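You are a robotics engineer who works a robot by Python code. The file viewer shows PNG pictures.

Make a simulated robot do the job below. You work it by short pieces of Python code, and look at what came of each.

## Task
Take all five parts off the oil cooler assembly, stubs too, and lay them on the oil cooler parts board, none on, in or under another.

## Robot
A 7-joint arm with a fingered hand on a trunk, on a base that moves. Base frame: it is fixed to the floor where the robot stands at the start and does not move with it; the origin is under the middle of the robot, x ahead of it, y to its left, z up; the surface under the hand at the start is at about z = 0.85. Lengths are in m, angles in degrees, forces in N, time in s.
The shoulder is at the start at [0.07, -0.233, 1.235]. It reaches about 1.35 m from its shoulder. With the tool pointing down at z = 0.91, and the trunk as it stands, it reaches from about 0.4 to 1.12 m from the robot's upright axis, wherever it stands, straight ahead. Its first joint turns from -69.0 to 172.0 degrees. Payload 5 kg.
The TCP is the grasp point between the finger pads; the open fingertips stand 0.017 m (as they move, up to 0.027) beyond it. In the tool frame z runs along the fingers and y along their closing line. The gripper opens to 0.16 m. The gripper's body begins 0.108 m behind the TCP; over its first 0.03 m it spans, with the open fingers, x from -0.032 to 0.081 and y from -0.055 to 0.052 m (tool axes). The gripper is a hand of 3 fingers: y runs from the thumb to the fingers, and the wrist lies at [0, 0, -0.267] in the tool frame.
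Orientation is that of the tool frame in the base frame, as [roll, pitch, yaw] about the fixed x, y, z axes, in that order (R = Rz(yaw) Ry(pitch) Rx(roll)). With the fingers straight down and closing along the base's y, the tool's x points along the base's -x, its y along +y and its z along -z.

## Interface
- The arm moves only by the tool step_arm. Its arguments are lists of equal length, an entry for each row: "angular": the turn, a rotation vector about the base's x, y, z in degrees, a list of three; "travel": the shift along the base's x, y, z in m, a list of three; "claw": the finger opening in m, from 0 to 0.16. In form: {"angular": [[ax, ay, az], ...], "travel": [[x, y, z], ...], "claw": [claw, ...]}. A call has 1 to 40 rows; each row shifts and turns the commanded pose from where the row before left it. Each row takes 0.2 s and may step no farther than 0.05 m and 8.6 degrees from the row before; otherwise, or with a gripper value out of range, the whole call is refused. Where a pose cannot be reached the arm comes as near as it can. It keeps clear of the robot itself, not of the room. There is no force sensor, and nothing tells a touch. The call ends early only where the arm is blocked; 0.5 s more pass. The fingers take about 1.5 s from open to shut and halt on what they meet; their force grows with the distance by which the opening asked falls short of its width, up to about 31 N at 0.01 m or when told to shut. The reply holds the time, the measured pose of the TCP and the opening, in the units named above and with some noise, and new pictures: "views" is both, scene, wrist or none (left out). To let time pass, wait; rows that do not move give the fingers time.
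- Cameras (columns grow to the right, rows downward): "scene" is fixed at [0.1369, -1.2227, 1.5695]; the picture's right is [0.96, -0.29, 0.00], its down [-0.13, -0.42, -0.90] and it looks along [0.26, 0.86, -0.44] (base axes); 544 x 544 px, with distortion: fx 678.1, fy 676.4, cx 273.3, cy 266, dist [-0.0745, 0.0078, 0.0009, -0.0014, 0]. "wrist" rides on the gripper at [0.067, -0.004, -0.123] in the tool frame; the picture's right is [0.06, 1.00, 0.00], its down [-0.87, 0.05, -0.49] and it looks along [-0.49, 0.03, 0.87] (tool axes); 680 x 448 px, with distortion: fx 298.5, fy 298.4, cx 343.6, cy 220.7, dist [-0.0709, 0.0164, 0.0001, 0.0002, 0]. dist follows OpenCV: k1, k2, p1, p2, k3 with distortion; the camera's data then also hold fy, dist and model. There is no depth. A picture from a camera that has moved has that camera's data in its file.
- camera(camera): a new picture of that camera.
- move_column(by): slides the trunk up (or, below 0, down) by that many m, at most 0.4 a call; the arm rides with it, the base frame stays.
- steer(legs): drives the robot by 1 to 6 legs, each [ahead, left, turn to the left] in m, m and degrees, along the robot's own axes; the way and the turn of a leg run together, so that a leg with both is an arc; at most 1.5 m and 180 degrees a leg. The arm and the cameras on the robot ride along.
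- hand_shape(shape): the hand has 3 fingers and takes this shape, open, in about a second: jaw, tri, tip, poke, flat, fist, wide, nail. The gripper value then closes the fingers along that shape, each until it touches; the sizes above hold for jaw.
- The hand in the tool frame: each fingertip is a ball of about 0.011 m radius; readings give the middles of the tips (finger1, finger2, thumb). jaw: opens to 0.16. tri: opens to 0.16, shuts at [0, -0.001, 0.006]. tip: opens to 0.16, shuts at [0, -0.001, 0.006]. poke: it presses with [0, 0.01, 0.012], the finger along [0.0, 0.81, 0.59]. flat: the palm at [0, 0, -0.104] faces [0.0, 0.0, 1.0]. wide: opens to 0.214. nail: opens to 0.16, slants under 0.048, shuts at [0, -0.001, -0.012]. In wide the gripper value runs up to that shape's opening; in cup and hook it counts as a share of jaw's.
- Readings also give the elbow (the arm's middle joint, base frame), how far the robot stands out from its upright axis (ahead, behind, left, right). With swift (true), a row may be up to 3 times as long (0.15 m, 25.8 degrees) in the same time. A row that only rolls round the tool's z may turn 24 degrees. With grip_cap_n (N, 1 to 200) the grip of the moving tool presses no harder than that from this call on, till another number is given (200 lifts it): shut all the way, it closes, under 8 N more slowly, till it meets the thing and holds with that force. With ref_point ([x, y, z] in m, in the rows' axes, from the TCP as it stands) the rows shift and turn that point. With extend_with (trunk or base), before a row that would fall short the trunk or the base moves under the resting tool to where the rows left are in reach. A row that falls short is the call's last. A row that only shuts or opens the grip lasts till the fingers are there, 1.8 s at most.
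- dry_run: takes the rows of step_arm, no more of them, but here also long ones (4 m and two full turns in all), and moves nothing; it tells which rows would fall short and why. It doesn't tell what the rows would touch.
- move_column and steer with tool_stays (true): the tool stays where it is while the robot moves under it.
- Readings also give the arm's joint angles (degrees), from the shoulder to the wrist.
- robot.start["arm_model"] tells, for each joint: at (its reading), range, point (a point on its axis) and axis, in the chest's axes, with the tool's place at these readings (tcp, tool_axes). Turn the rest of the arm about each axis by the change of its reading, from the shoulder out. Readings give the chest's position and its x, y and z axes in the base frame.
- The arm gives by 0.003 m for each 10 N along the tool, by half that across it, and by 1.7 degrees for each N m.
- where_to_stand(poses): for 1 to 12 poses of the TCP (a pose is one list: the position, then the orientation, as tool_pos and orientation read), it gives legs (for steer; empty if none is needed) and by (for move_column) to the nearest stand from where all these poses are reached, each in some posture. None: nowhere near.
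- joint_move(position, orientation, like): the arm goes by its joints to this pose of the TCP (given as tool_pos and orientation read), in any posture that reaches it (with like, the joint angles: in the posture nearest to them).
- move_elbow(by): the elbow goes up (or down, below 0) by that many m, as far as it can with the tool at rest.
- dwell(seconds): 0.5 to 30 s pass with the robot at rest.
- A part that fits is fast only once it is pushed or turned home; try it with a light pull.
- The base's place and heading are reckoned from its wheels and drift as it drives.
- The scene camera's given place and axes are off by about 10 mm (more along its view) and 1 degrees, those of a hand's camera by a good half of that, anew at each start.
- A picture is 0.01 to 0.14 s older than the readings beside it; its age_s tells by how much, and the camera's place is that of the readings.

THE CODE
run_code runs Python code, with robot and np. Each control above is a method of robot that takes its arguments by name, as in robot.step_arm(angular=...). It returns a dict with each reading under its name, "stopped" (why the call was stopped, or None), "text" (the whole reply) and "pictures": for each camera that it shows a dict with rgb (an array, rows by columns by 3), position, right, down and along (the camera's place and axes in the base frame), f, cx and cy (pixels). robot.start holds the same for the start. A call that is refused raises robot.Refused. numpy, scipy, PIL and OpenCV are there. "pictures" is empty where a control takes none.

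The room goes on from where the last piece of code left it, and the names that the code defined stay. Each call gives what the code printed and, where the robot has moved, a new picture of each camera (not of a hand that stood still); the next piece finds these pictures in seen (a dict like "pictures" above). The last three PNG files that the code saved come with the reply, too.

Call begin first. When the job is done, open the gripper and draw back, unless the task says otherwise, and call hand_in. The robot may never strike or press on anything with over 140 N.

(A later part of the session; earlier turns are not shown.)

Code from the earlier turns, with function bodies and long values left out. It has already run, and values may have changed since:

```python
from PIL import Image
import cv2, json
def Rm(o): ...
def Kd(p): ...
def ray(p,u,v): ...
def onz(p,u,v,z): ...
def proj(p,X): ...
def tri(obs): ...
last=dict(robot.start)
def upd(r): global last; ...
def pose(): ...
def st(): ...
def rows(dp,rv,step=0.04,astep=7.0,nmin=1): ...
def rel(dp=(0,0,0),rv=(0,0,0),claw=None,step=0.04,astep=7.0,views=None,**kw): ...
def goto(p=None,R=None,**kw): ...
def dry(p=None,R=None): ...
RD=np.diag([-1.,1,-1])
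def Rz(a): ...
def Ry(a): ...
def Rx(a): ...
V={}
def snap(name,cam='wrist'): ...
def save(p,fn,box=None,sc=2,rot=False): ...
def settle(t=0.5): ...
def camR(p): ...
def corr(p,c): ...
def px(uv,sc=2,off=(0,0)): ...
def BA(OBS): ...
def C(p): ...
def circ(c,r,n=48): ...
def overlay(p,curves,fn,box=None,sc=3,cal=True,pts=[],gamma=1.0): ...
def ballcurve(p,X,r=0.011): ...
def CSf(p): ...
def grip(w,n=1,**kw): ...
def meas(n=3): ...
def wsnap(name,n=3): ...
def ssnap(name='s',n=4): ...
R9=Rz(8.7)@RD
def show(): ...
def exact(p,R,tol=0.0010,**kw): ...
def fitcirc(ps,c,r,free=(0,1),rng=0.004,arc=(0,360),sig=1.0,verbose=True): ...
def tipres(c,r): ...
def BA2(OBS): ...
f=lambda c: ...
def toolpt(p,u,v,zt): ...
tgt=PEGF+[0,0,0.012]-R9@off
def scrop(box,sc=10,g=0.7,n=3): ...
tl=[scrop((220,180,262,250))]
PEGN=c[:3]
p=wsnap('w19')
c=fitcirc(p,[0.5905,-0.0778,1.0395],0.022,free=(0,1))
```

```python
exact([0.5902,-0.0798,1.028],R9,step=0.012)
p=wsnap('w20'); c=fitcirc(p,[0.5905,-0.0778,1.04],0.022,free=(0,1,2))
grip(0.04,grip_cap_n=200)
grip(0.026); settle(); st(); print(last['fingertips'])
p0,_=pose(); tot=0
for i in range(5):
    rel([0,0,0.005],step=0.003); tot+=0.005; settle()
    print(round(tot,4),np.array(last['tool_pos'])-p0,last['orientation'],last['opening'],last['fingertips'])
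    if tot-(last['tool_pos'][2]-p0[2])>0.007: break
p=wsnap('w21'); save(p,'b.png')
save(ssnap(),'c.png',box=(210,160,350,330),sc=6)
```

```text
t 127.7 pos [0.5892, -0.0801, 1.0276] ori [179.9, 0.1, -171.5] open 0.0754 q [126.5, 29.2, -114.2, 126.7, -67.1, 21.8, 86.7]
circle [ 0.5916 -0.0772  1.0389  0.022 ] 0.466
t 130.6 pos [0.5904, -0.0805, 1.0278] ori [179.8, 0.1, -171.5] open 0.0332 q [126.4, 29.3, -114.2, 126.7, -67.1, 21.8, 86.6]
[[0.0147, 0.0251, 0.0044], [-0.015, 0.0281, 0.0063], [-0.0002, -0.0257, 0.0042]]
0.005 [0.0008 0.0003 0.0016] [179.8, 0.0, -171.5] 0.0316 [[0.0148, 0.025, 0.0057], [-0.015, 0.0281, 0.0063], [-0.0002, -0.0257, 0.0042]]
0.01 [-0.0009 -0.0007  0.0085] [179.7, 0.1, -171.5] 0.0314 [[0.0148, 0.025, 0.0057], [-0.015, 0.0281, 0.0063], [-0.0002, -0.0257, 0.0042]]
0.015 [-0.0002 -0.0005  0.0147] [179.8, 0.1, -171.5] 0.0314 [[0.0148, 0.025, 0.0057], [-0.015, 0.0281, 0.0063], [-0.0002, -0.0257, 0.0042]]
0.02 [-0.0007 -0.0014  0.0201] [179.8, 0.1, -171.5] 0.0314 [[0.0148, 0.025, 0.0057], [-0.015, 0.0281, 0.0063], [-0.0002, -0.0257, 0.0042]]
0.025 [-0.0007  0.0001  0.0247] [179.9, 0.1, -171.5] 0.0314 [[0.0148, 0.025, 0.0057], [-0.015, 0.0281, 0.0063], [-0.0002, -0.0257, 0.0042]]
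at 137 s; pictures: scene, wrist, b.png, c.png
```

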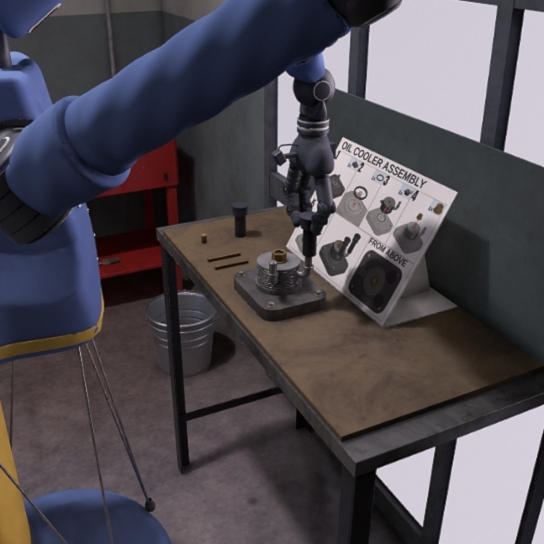

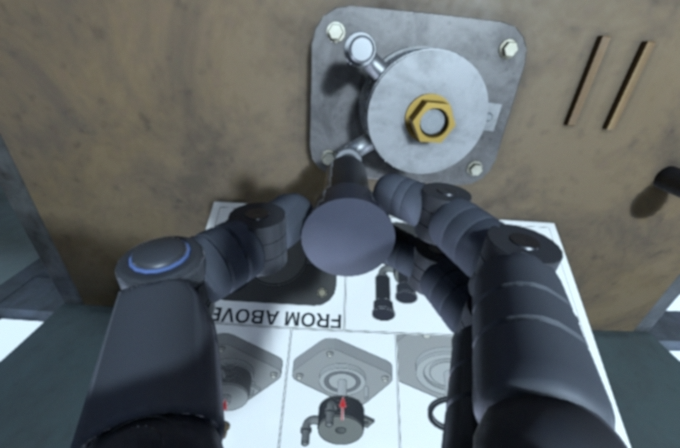

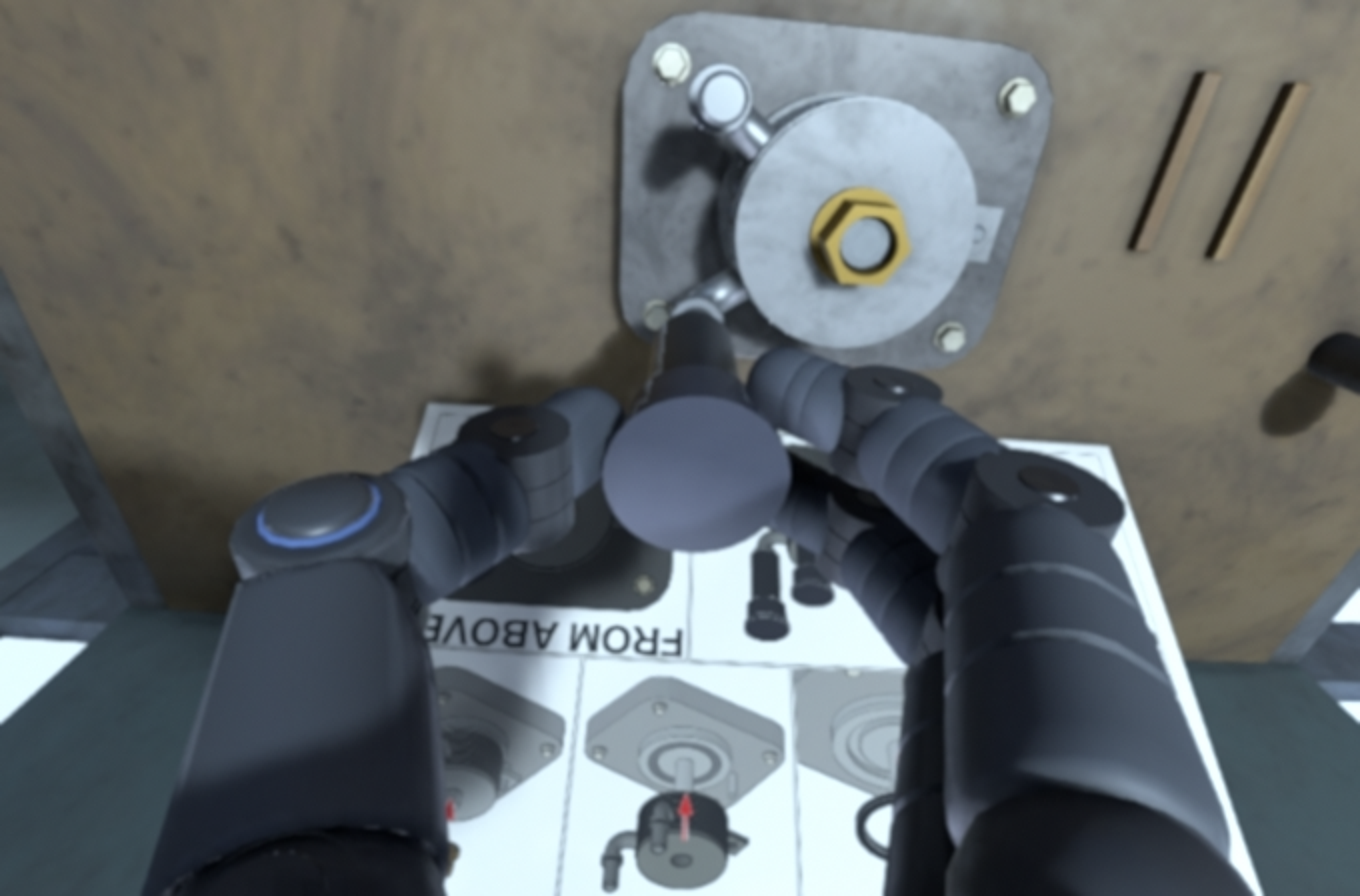

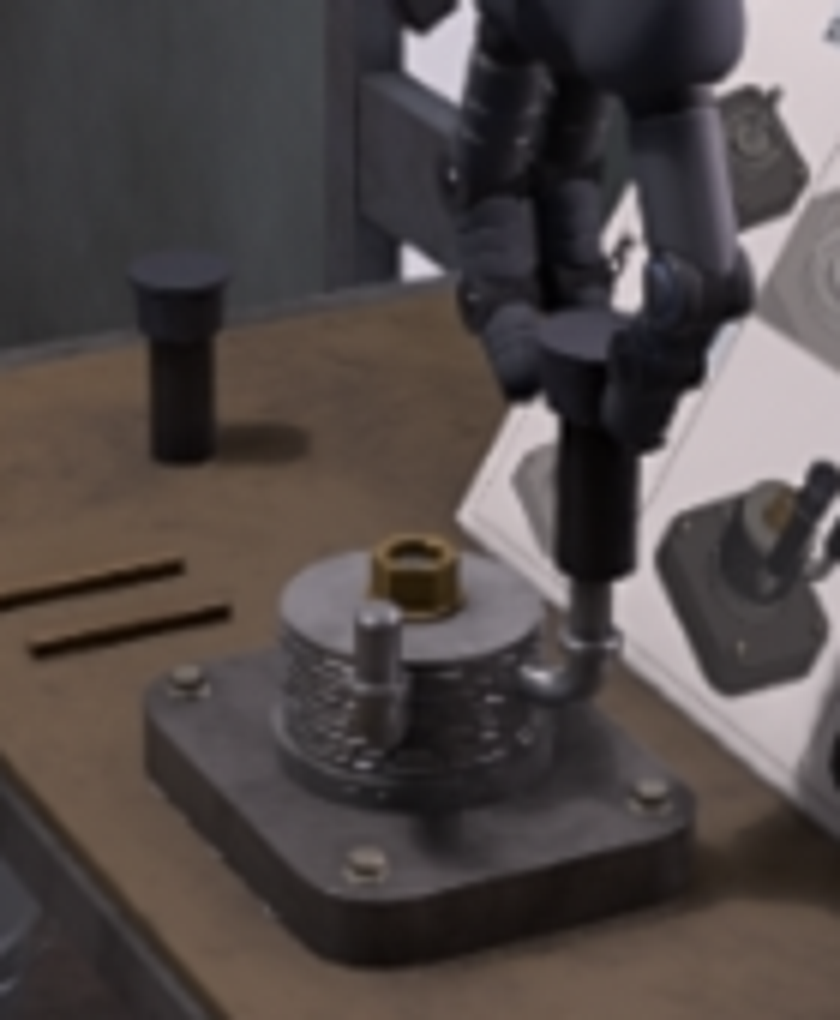

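```python
rel([0,0,0.015],step=0.004); rel([0,0,0.04],step=0.01); settle(); st()
goto([0.50,0.05,1.11],R9,step=0.025)
goto([0.456,0.293,1.08],R9,step=0.025)
exact([0.456,0.293,0.99],R9,step=0.015)
off=np.array([0.0,0.002,0.075])
tgt=PEGN+[0,0,0.012]-R9@off
exact(tgt,R9,step=0.01)
p=wsnap('w22');tp,tR=p['tool'];b=tp+tR@off;print(b)
overlay(p,[circ(PEGN,0.007),circ(b,0.013),circ(np.r_[PEGN[:2],0.862],0.007)],'a.png',box=(290,110,400,220),sc=9,gamma=0.7)
Image.fromarray(scrop((170,170,260,260))).save('c.png')
```

```text
t 140.1 pos [0.5897, -0.0804, 1.1089] ori [179.9, 0.1, -171.5] open 0.0327 q [132.6, 29.9, -111.6, 124.5, -69.8, 30.2, 84.6]
t 152.8 pos [0.4548, 0.2927, 0.9901] ori [179.9, 0.2, -171.4] open 0.0325 q [122.6, -10.2, -102.4, 111.9, -60.8, 22.5, 116.1]
t 159.4 pos [0.4543, 0.2934, 0.97] ori [180.0, 0.0, -171.7] open 0.0325 q [121.3, -10.9, -103.6, 112.2, -60.1, 20.8, 116.7]
[0.454  0.2954 0.895 ]
at 159 s; pictures: scene, wrist, a.png, c.png
```

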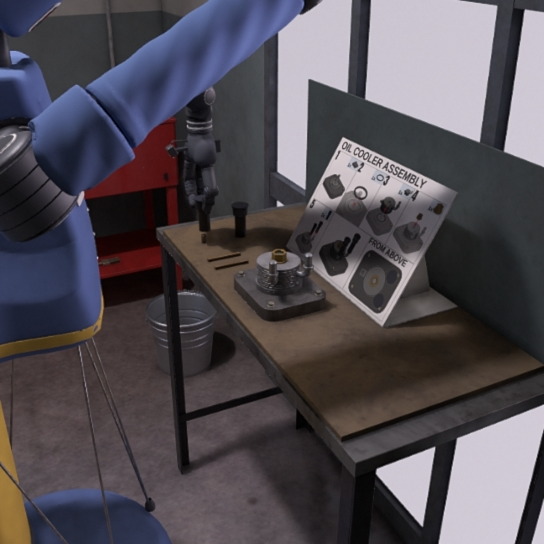

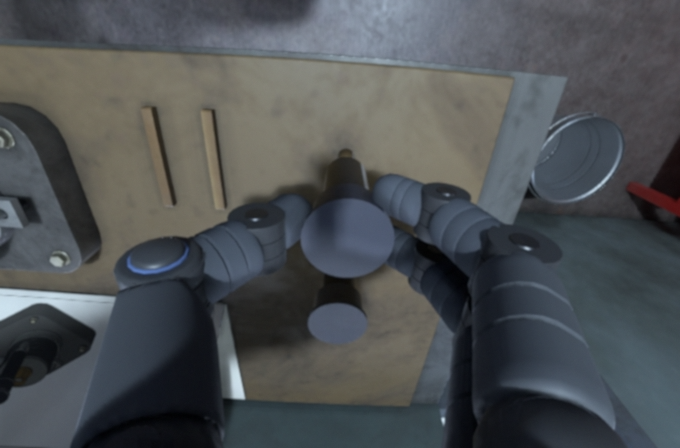

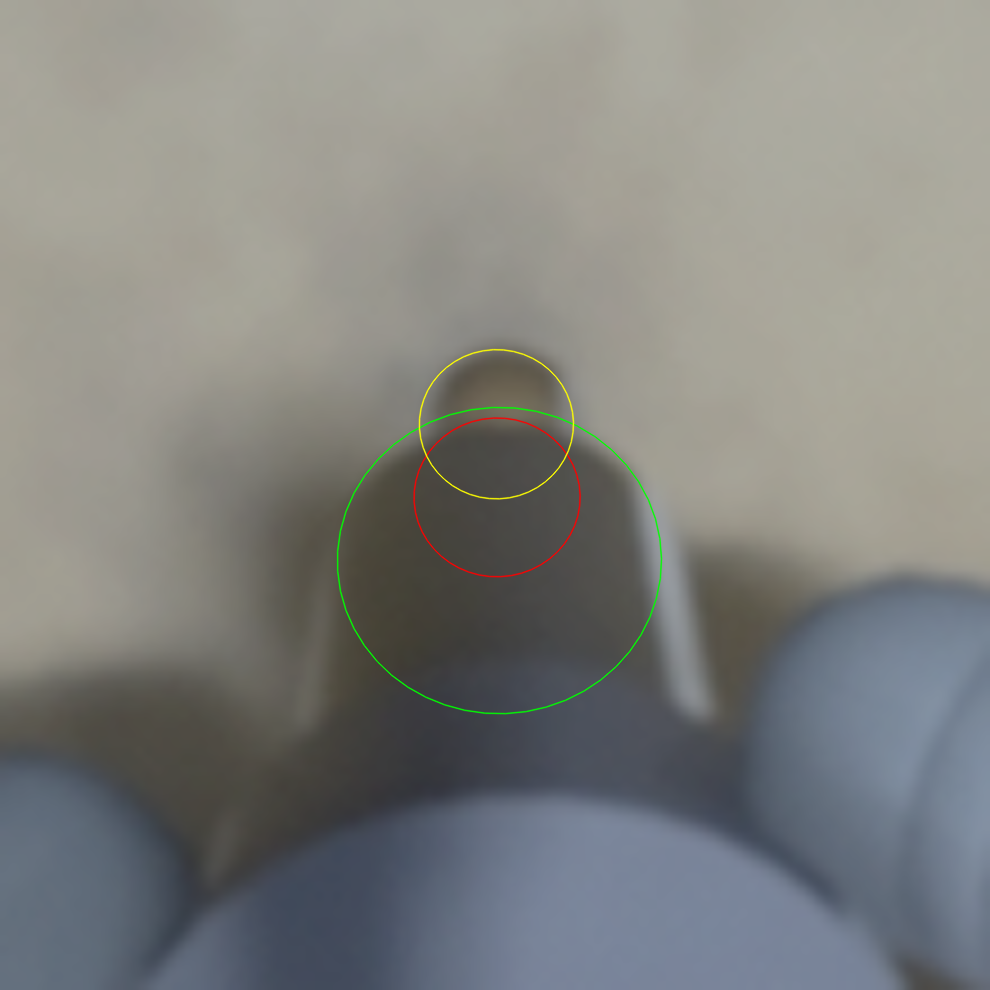

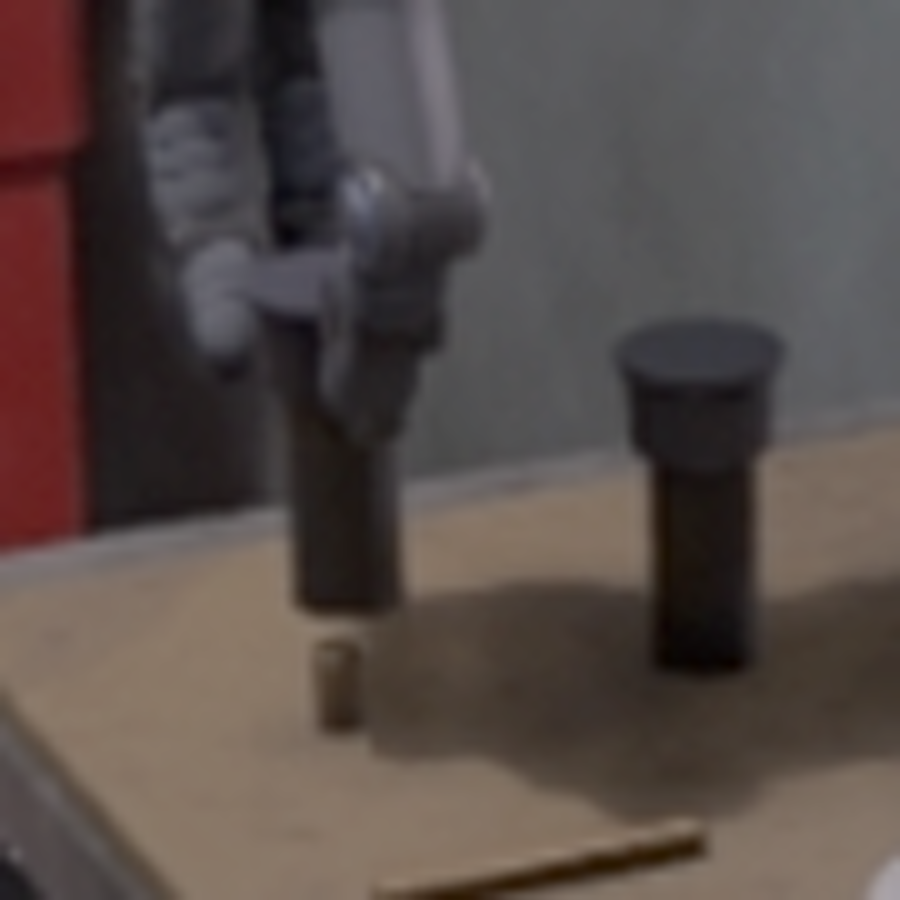

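```python
exact([0.4515,0.293,0.9635],R9,step=0.003,tol=0.0008)
tl=[scrop((183,185,225,255))]
for i in range(3):
    rel([-0.0002,0,-0.006],step=0.002); settle(); st()
    tl.append(scrop((183,185,225,255)))
    p=wsnap('t',1);tp,tR=p['tool']; c=fitcirc(p,tp+[0,0,0.011],0.022,free=(0,1,2),verbose=False); d=tR.T@(c[:3]-tp); print(d)
    if d[2]<-0.014: break
Image.fromarray(np.hstack(tl)).save('a.png')
```

```text
t 165.5 pos [0.4512, 0.2938, 0.9643] ori [-180.0, 0.0, -171.3] open 0.0322 q [120.8, -11.1, -103.8, 112.4, -60.0, 20.3, 116.5]
t 167.1 pos [0.451, 0.2933, 0.9572] ori [-180.0, 0.0, -171.3] open 0.0322 q [120.3, -11.3, -104.1, 112.5, -59.9, 19.6, 116.6]
[-0.0028  0.0024 -0.012 ]
t 168.8 pos [0.4511, 0.293, 0.9516] ori [-180.0, -0.1, -171.3] open 0.0322 q [119.9, -11.5, -104.5, 112.4, -59.8, 19.2, 116.5]
[-0.0023  0.0015 -0.0127]
t 170.4 pos [0.4507, 0.2916, 0.9462] ori [-180.0, -0.1, -171.3] open 0.0322 q [120.0, -11.6, -105.2, 112.6, -59.1, 18.9, 116.7]
[-0.002   0.0024 -0.0123]
at 170 s; pictures: scene, wrist, a.png
```

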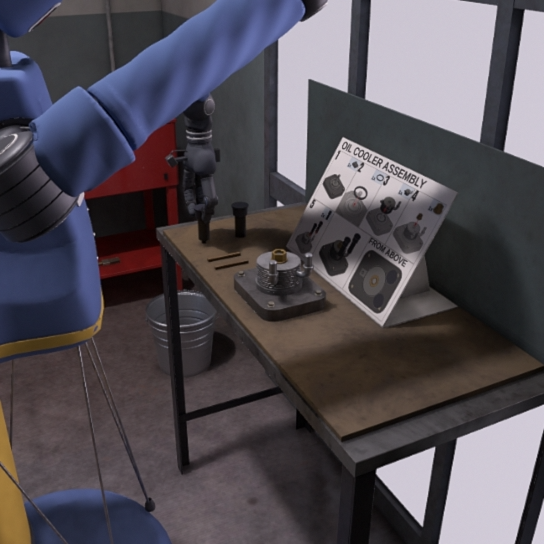

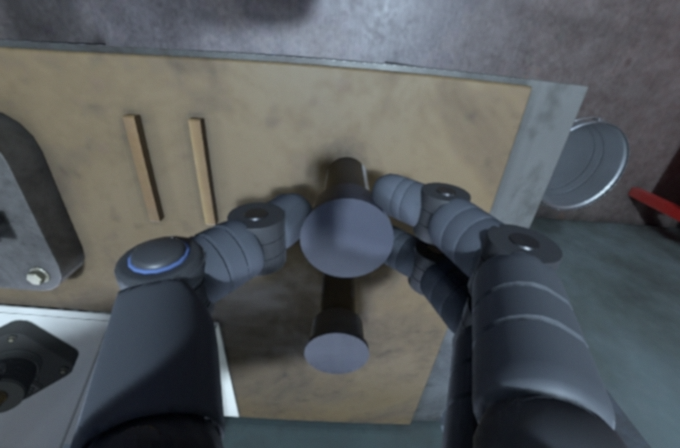

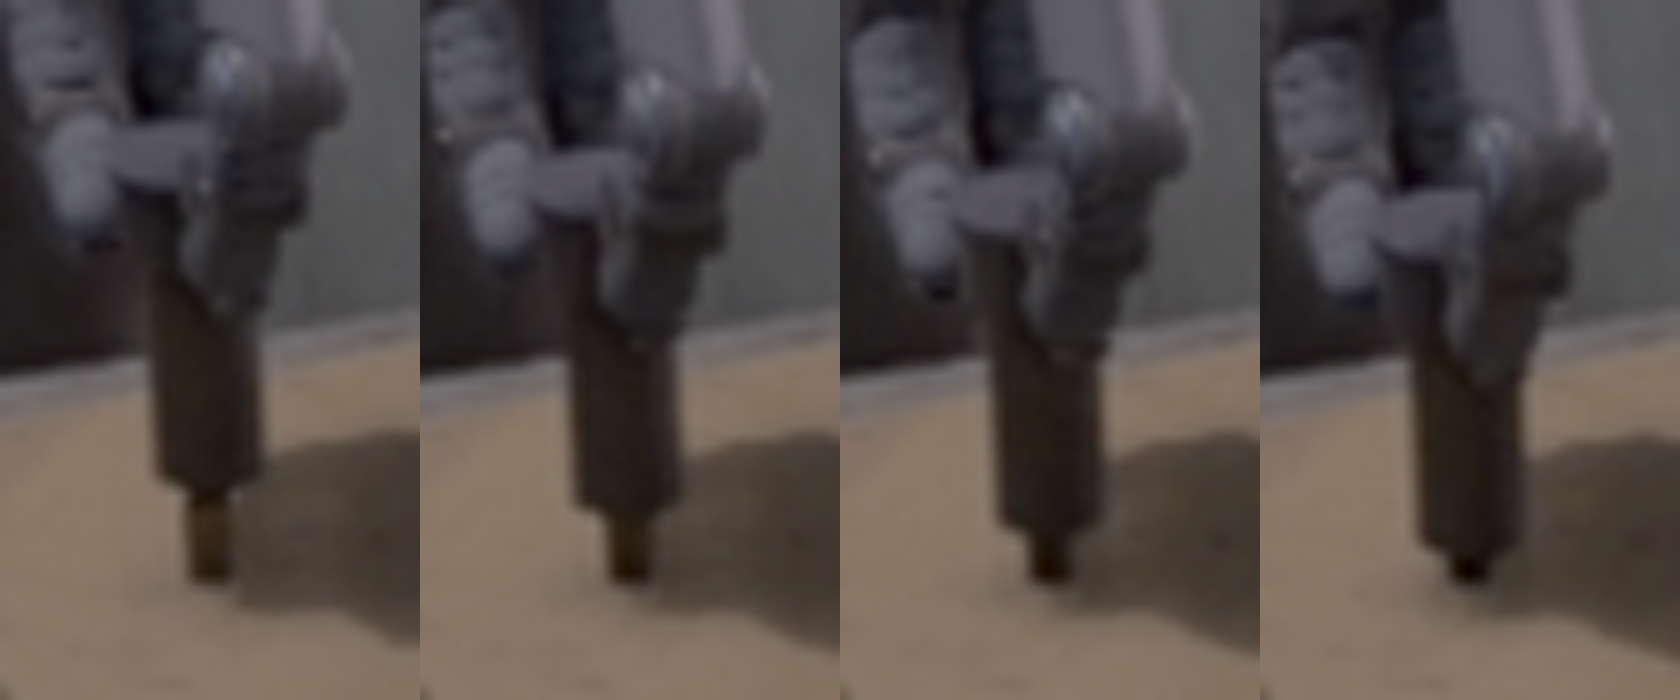

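```python
rel([0,0.001,-0.0085],step=0.002); settle(); st()
tl=[scrop((183,185,225,255))]
grip(0.036); grip(0.075); settle(); st()
rel([0,0,0.07],step=0.015); settle(); st()
tl.append(scrop((183,185,225,255)))
Image.fromarray(np.hstack(tl)).save('a.png')
p=wsnap('w23'); fitcirc(p,[0.453,0.295,0.946],0.022,free=(0,1,2))
rel([0,0,0.05],step=0.025)
goto([0.54,-0.025,1.06],R9,step=0.03)
exact([0.545,-0.025,1.02],R9,step=0.015); p=wsnap('w24')
overlay(p,[],'b.png',box=(230,70,460,260),sc=6)
```

```text
t 172.1 pos [0.4504, 0.2932, 0.9386] ori [-180.0, 0.0, -171.3] open 0.0322 q [119.5, -12.0, -105.5, 112.4, -59.0, 18.3, 116.8]
t 174.1 pos [0.4504, 0.2932, 0.9388] ori [-180.0, 0.0, -171.3] open 0.0751 q [119.5, -12.0, -105.5, 112.4, -59.0, 18.3, 116.8]
t 176.0 pos [0.451, 0.2942, 1.0107] ori [179.9, 0.1, -171.2] open 0.0751 q [123.9, -9.8, -101.0, 112.0, -61.2, 24.3, 116.0]
circle [0.453  0.2954 0.9466 0.022 ] 0.378
t 185.1 pos [0.5455, -0.0249, 1.0206] ori [-179.8, 0.2, -171.3] open 0.0751 q [126.4, 23.5, -111.7, 129.9, -64.4, 21.2, 96.2]
at 185 s; pictures: scene, wrist, a.png, b.png
```

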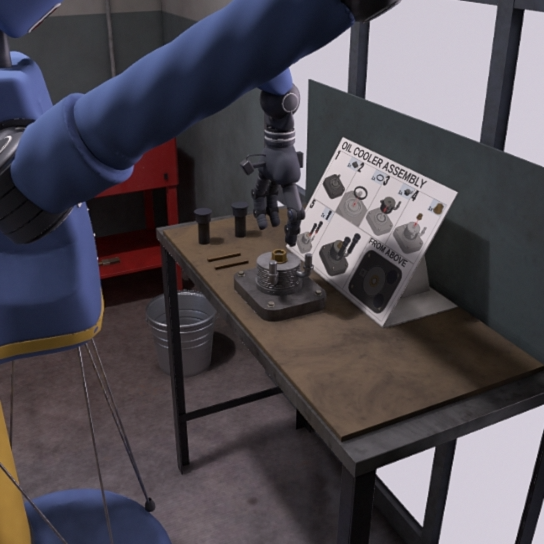

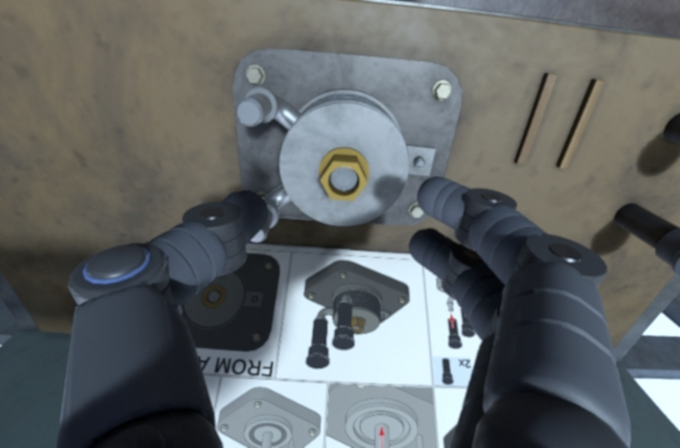

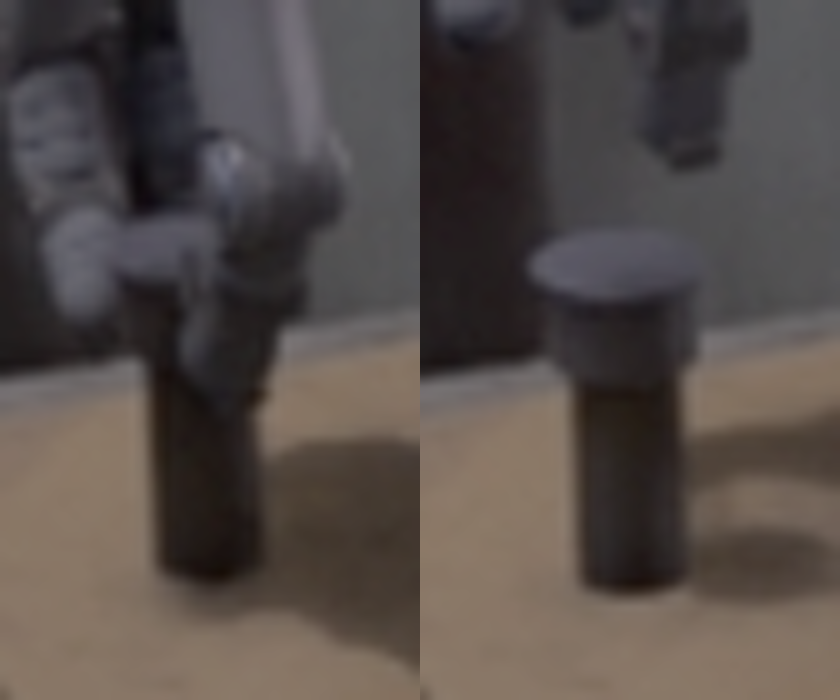

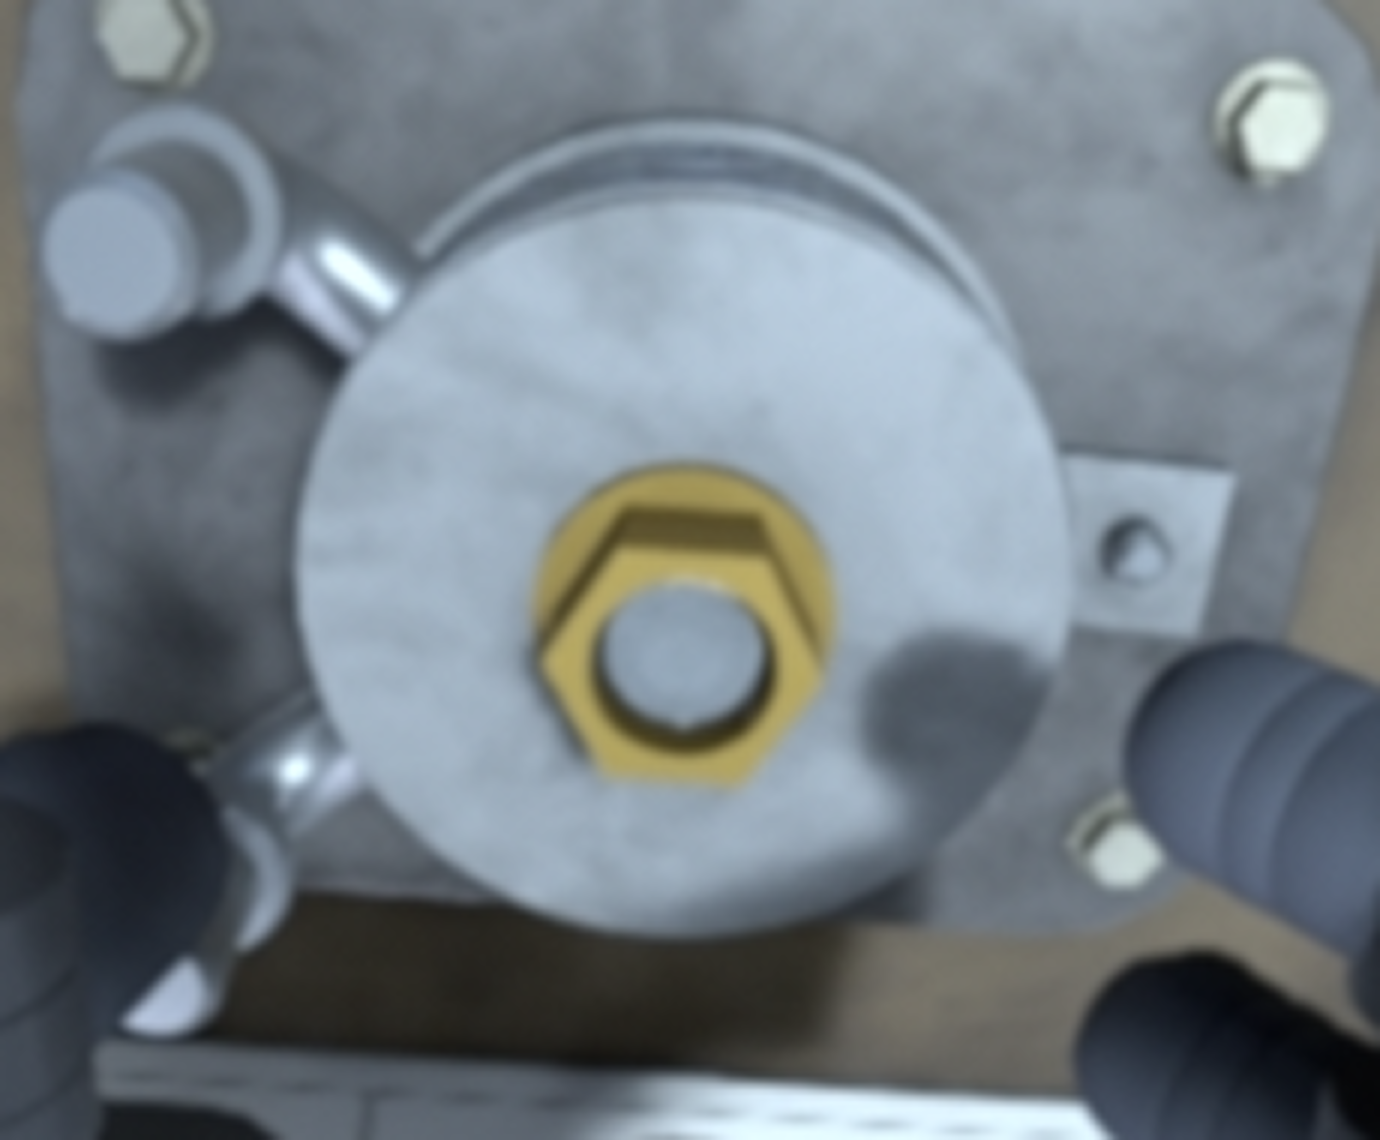

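```python
ps=[V[k] for k in ('w19','w21','w24')]
ct=fitcirc(ps,[0.5435,-0.025,0.946],0.045,free=(0,1,2,3),rng=0.003)
fl=fitcirc(ps,[0.5435,-0.025,0.949],0.0175,free=(0,1,2,3),rng=0.002)
bo=fitcirc(ps,[0.5435,-0.025,0.966],0.010,free=(0,1,2,3),rng=0.002)
q=C(V['w24'])
for z in (0.964,0.967):
    H=np.array([onz(q,*px(a,6,(230,70)),z) for a in [(541,662),(613,545),(768,553),(826,672),(745,788),(606,778)]]);c=H.mean(0)
    print(c,np.linalg.norm(H-c,axis=1),np.degrees(np.arctan2(*(H-c)[:,1::-1].T)))
print('nipN',tri([(C(V['w24']),*px((112,258),6,(230,70))),(C(V['w21']),*px((721,99))),(C(V['w19']),*px((713,99)))]))
overlay(V['w21'],[circ(a[:3],a[3]) for a in (ct,fl,bo)],'a.png',box=(320,20,520,190),sc=6)
q=ssnap(n=6)
overlay(q,[circ(a[:3],a[3]) for a in (ct,fl,bo)],'b.png',box=(240,225,330,310),sc=12,cal=False,gamma=0.7)
```

```text
circle [ 0.5433 -0.0265  0.947   0.0464] 1.336
circle [ 0.5449 -0.027   0.9511  0.0128] 1.516
circle [ 0.5441 -0.0263  0.9629  0.0086] 1.612
[ 0.5456 -0.0257  0.964 ] [0.0157 0.0161 0.0162 0.0158 0.0163 0.016 ] [ -79.9039 -139.2198  158.7627  101.8115   38.8472  -20.3189]
[ 0.5444 -0.026   0.967 ] [0.0155 0.0158 0.0159 0.0156 0.016  0.0158] [ -79.9039 -139.2198  158.7627  101.8115   38.8472  -20.3189]
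nipN (array([ 0.5117, -0.0886,  0.9763]), [array([-0.9, -1.5]), array([0. , 0.6]), array([0.6, 0.8])])
at 185 s; pictures: a.png, b.png
```

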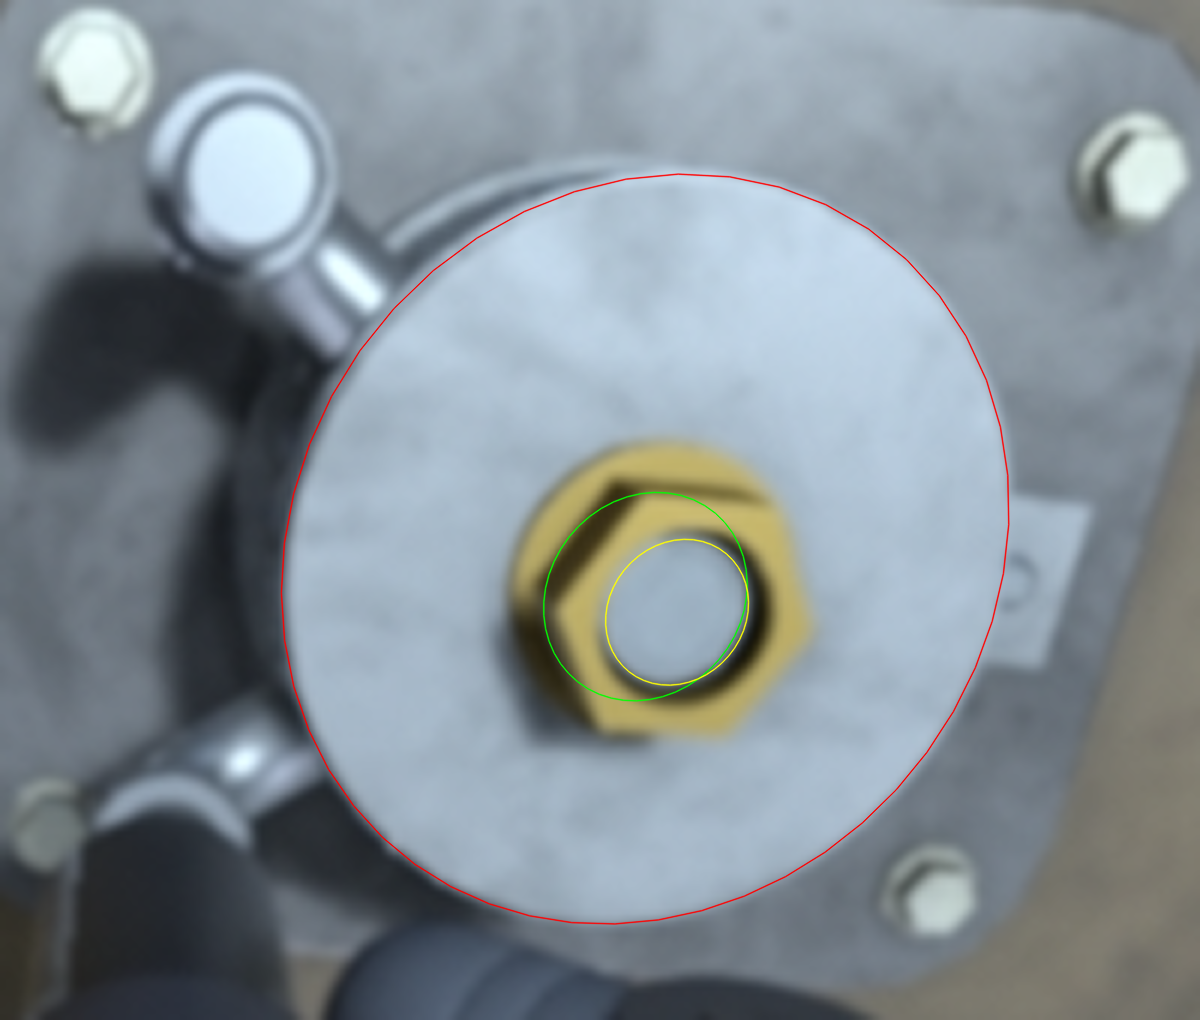

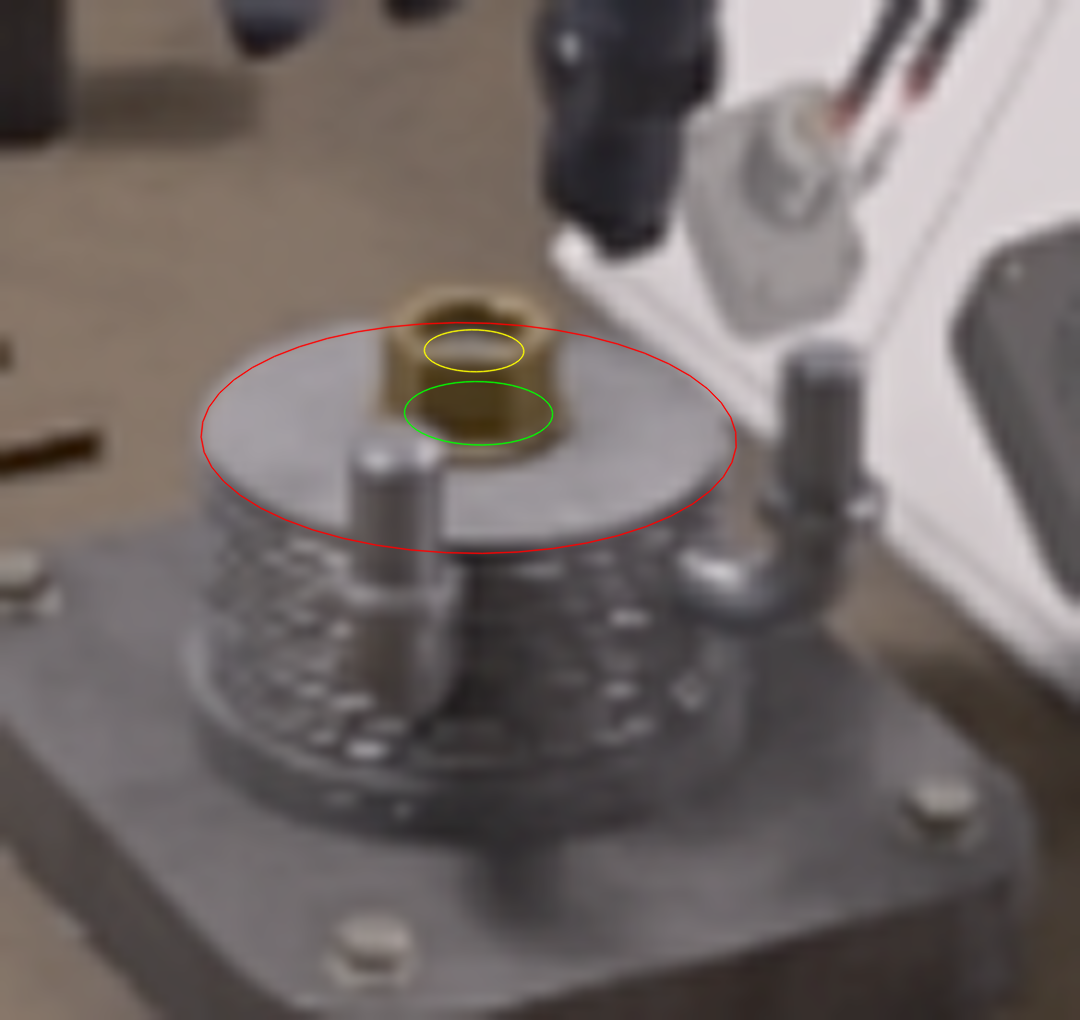

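```python
NUT=np.array([0.5441,-0.0262])
def RY(a): return Rz(a)@RD
grip(0.044)
exact([*NUT,0.995],RY(-19.3),step=0.01)
exact([*NUT,0.968],RY(-19.3),step=0.006,tol=0.0008)
p=wsnap('w25'); overlay(p,[],'a.png',box=(230,130,460,300),sc=5)
grip(0.03); grip(0.017); settle(); st(); print(last['fingertips'])
p=wsnap('w26'); overlay(p,[],'b.png',box=(230,130,460,300),sc=5)
Image.fromarray(scrop((235,205,330,310))).save('c.png')
```

```text
t 190.5 pos [0.5445, -0.0267, 0.9947] ori [179.9, -0.1, 160.6] open 0.045 q [123.3, 23.5, -111.8, 130.3, -64.7, 18.2, 124.4]
t 194.3 pos [0.5436, -0.026, 0.968] ori [179.9, -0.1, 160.6] open 0.045 q [121.3, 22.8, -113.3, 130.4, -63.8, 15.3, 124.7]
t 197.2 pos [0.5437, -0.0261, 0.9678] ori [179.8, -0.1, 160.6] open 0.0211 q [121.3, 22.9, -113.2, 130.5, -63.8, 15.2, 124.6]
[[0.0146, 0.0192, 0.005], [-0.0148, 0.0207, 0.0066], [-0.0009, -0.0209, 0.0036]]
at 197 s; pictures: scene, wrist, a.png, b.png, c.png
```

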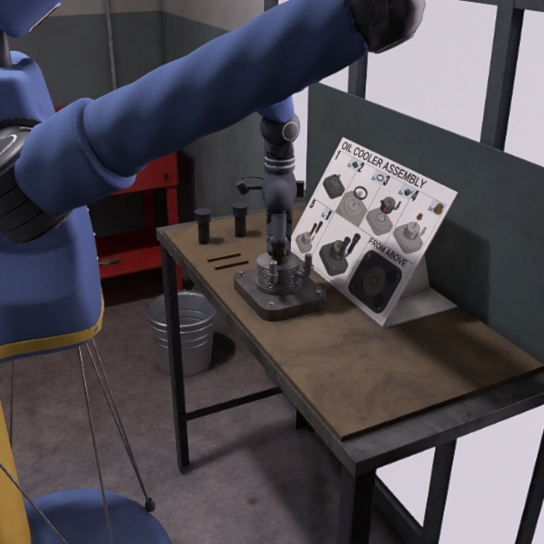

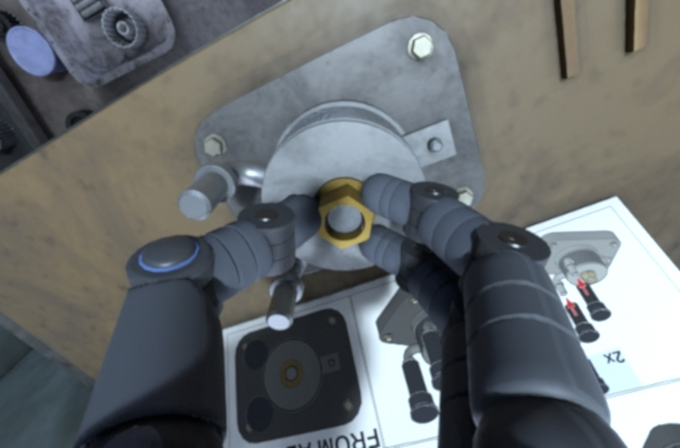

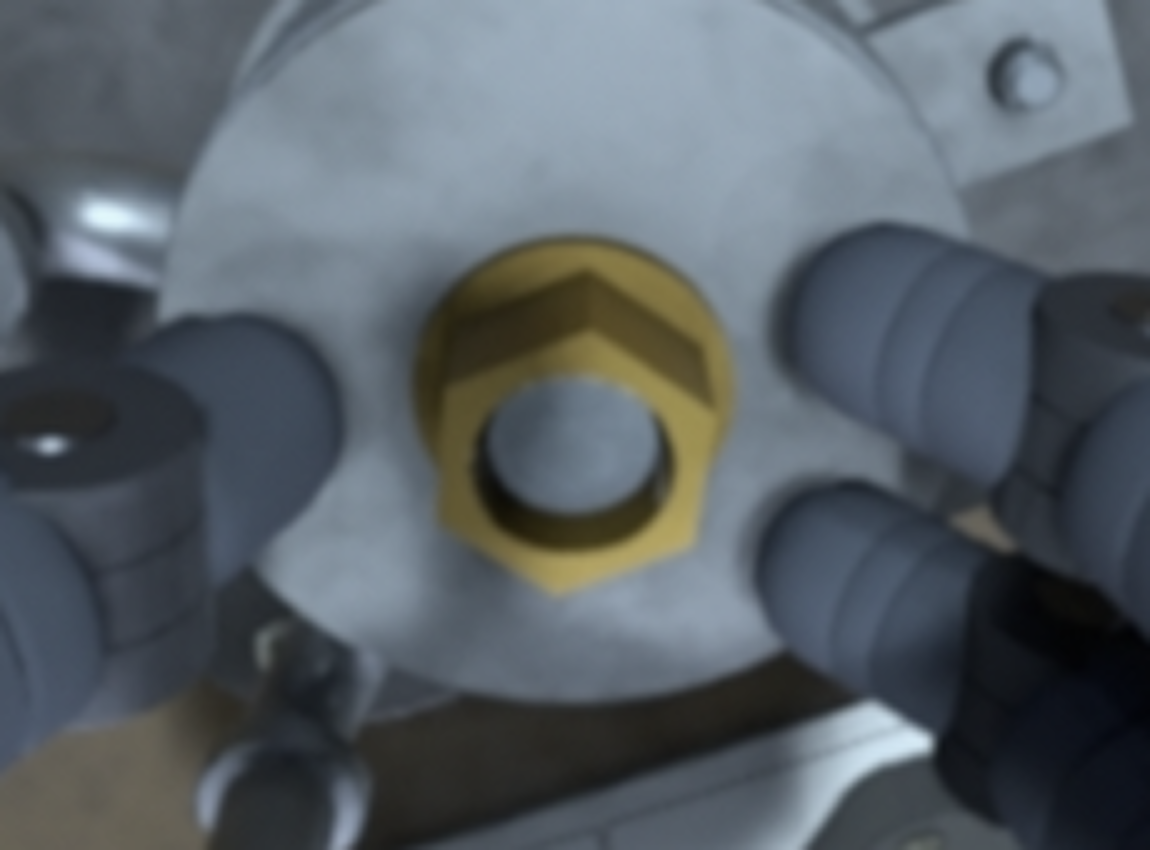

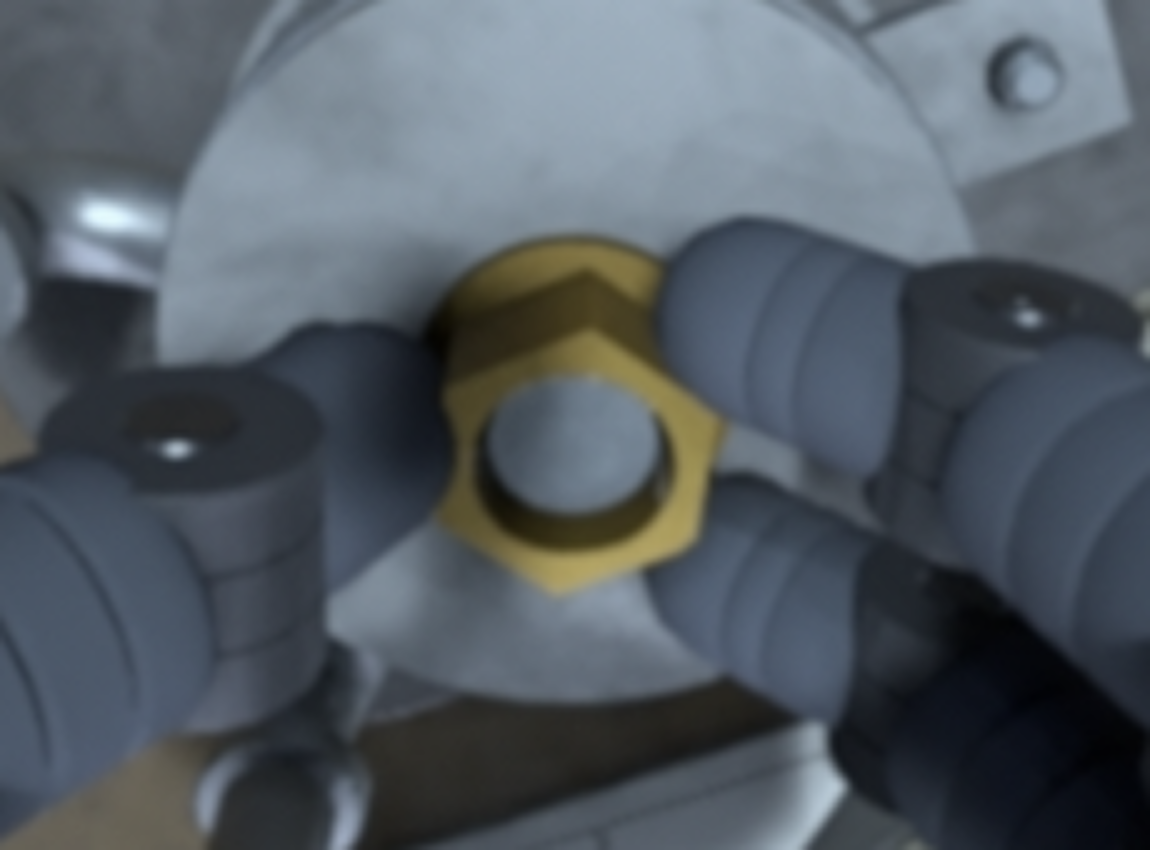

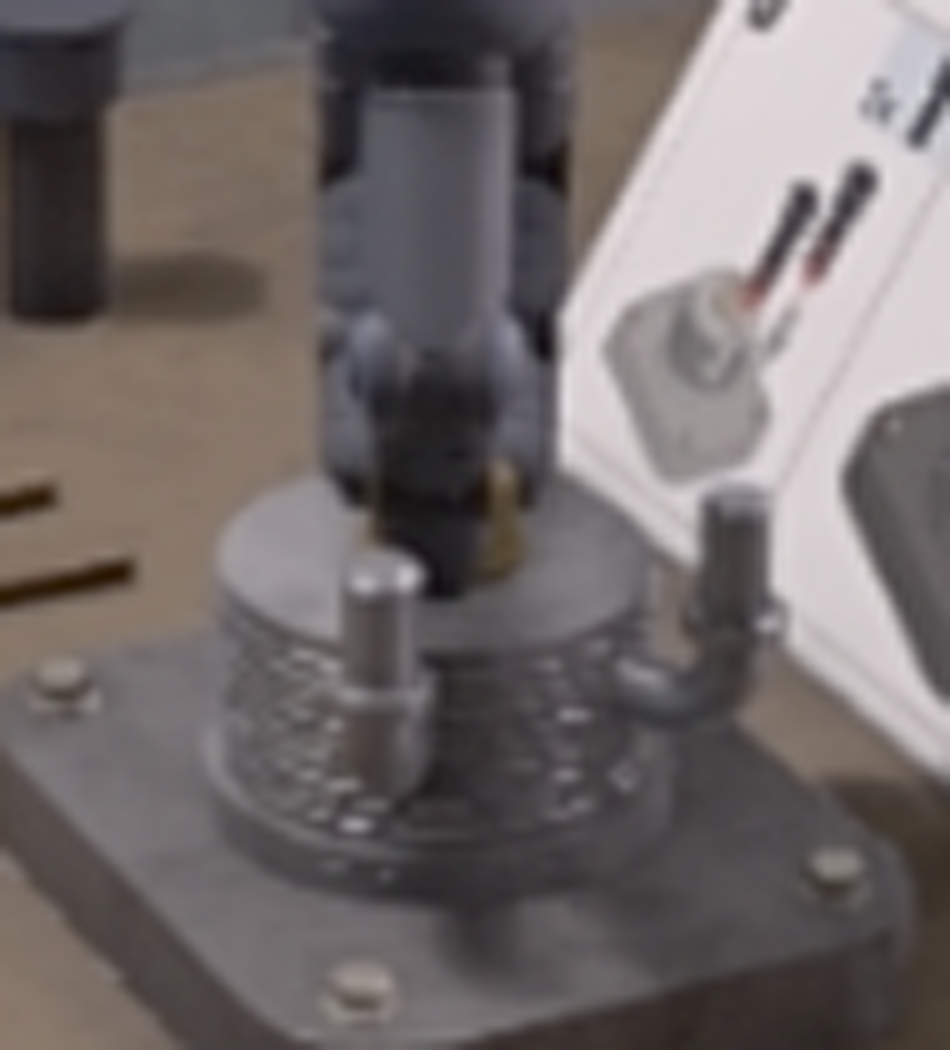

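```python
def wcrop(box=(270,150,420,280),sc=4,g=0.8,n=1,name='t'):
    p=wsnap(name,n); return cv2.resize((255*(p['rgb'][box[1]:box[3],box[0]:box[2]]/255.)**g).astype(np.uint8),None,fx=sc,fy=sc,interpolation=cv2.INTER_CUBIC)
def grid(tl,nc,fn):
    while len(tl)%nc: tl=tl+[np.zeros_like(tl[0])]
    Image.fromarray(np.vstack([np.hstack(tl[i:i+nc]) for i in range(0,len(tl),nc)])).save(fn)
tl=[wcrop()]
for a in (10,15,20):
    rel(rv=[0,0,a],astep=4); settle(); st(); print(last['fingertips']); tl.append(wcrop())
grid(tl,2,'a.png')
```

```text
t 199.0 pos [0.5437, -0.0262, 0.9683] ori [179.9, 0.2, 170.6] open 0.0194 q [121.5, 22.7, -113.3, 130.5, -63.9, 15.2, 114.9]
[[0.0151, 0.0174, 0.0055], [-0.0149, 0.0208, 0.0066], [0.0003, -0.0207, 0.0059]]
t 200.8 pos [0.5436, -0.0267, 0.9689] ori [-180.0, 0.0, -174.1] open 0.0196 q [122.1, 22.5, -114.2, 130.3, -62.9, 15.5, 99.4]
[[0.0151, 0.0174, 0.0055], [-0.0145, 0.0205, 0.0062], [-0.0003, -0.022, 0.0051]]
t 202.8 pos [0.5433, -0.0265, 0.969] ori [-179.9, 0.3, -154.4] open 0.0203 q [122.9, 22.2, -114.8, 130.7, -62.1, 15.4, 80.1]
[[0.0152, 0.0159, 0.0047], [-0.0145, 0.0209, 0.0062], [-0.0003, -0.022, 0.0051]]
at 203 s; pictures: scene, wrist, a.png
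```

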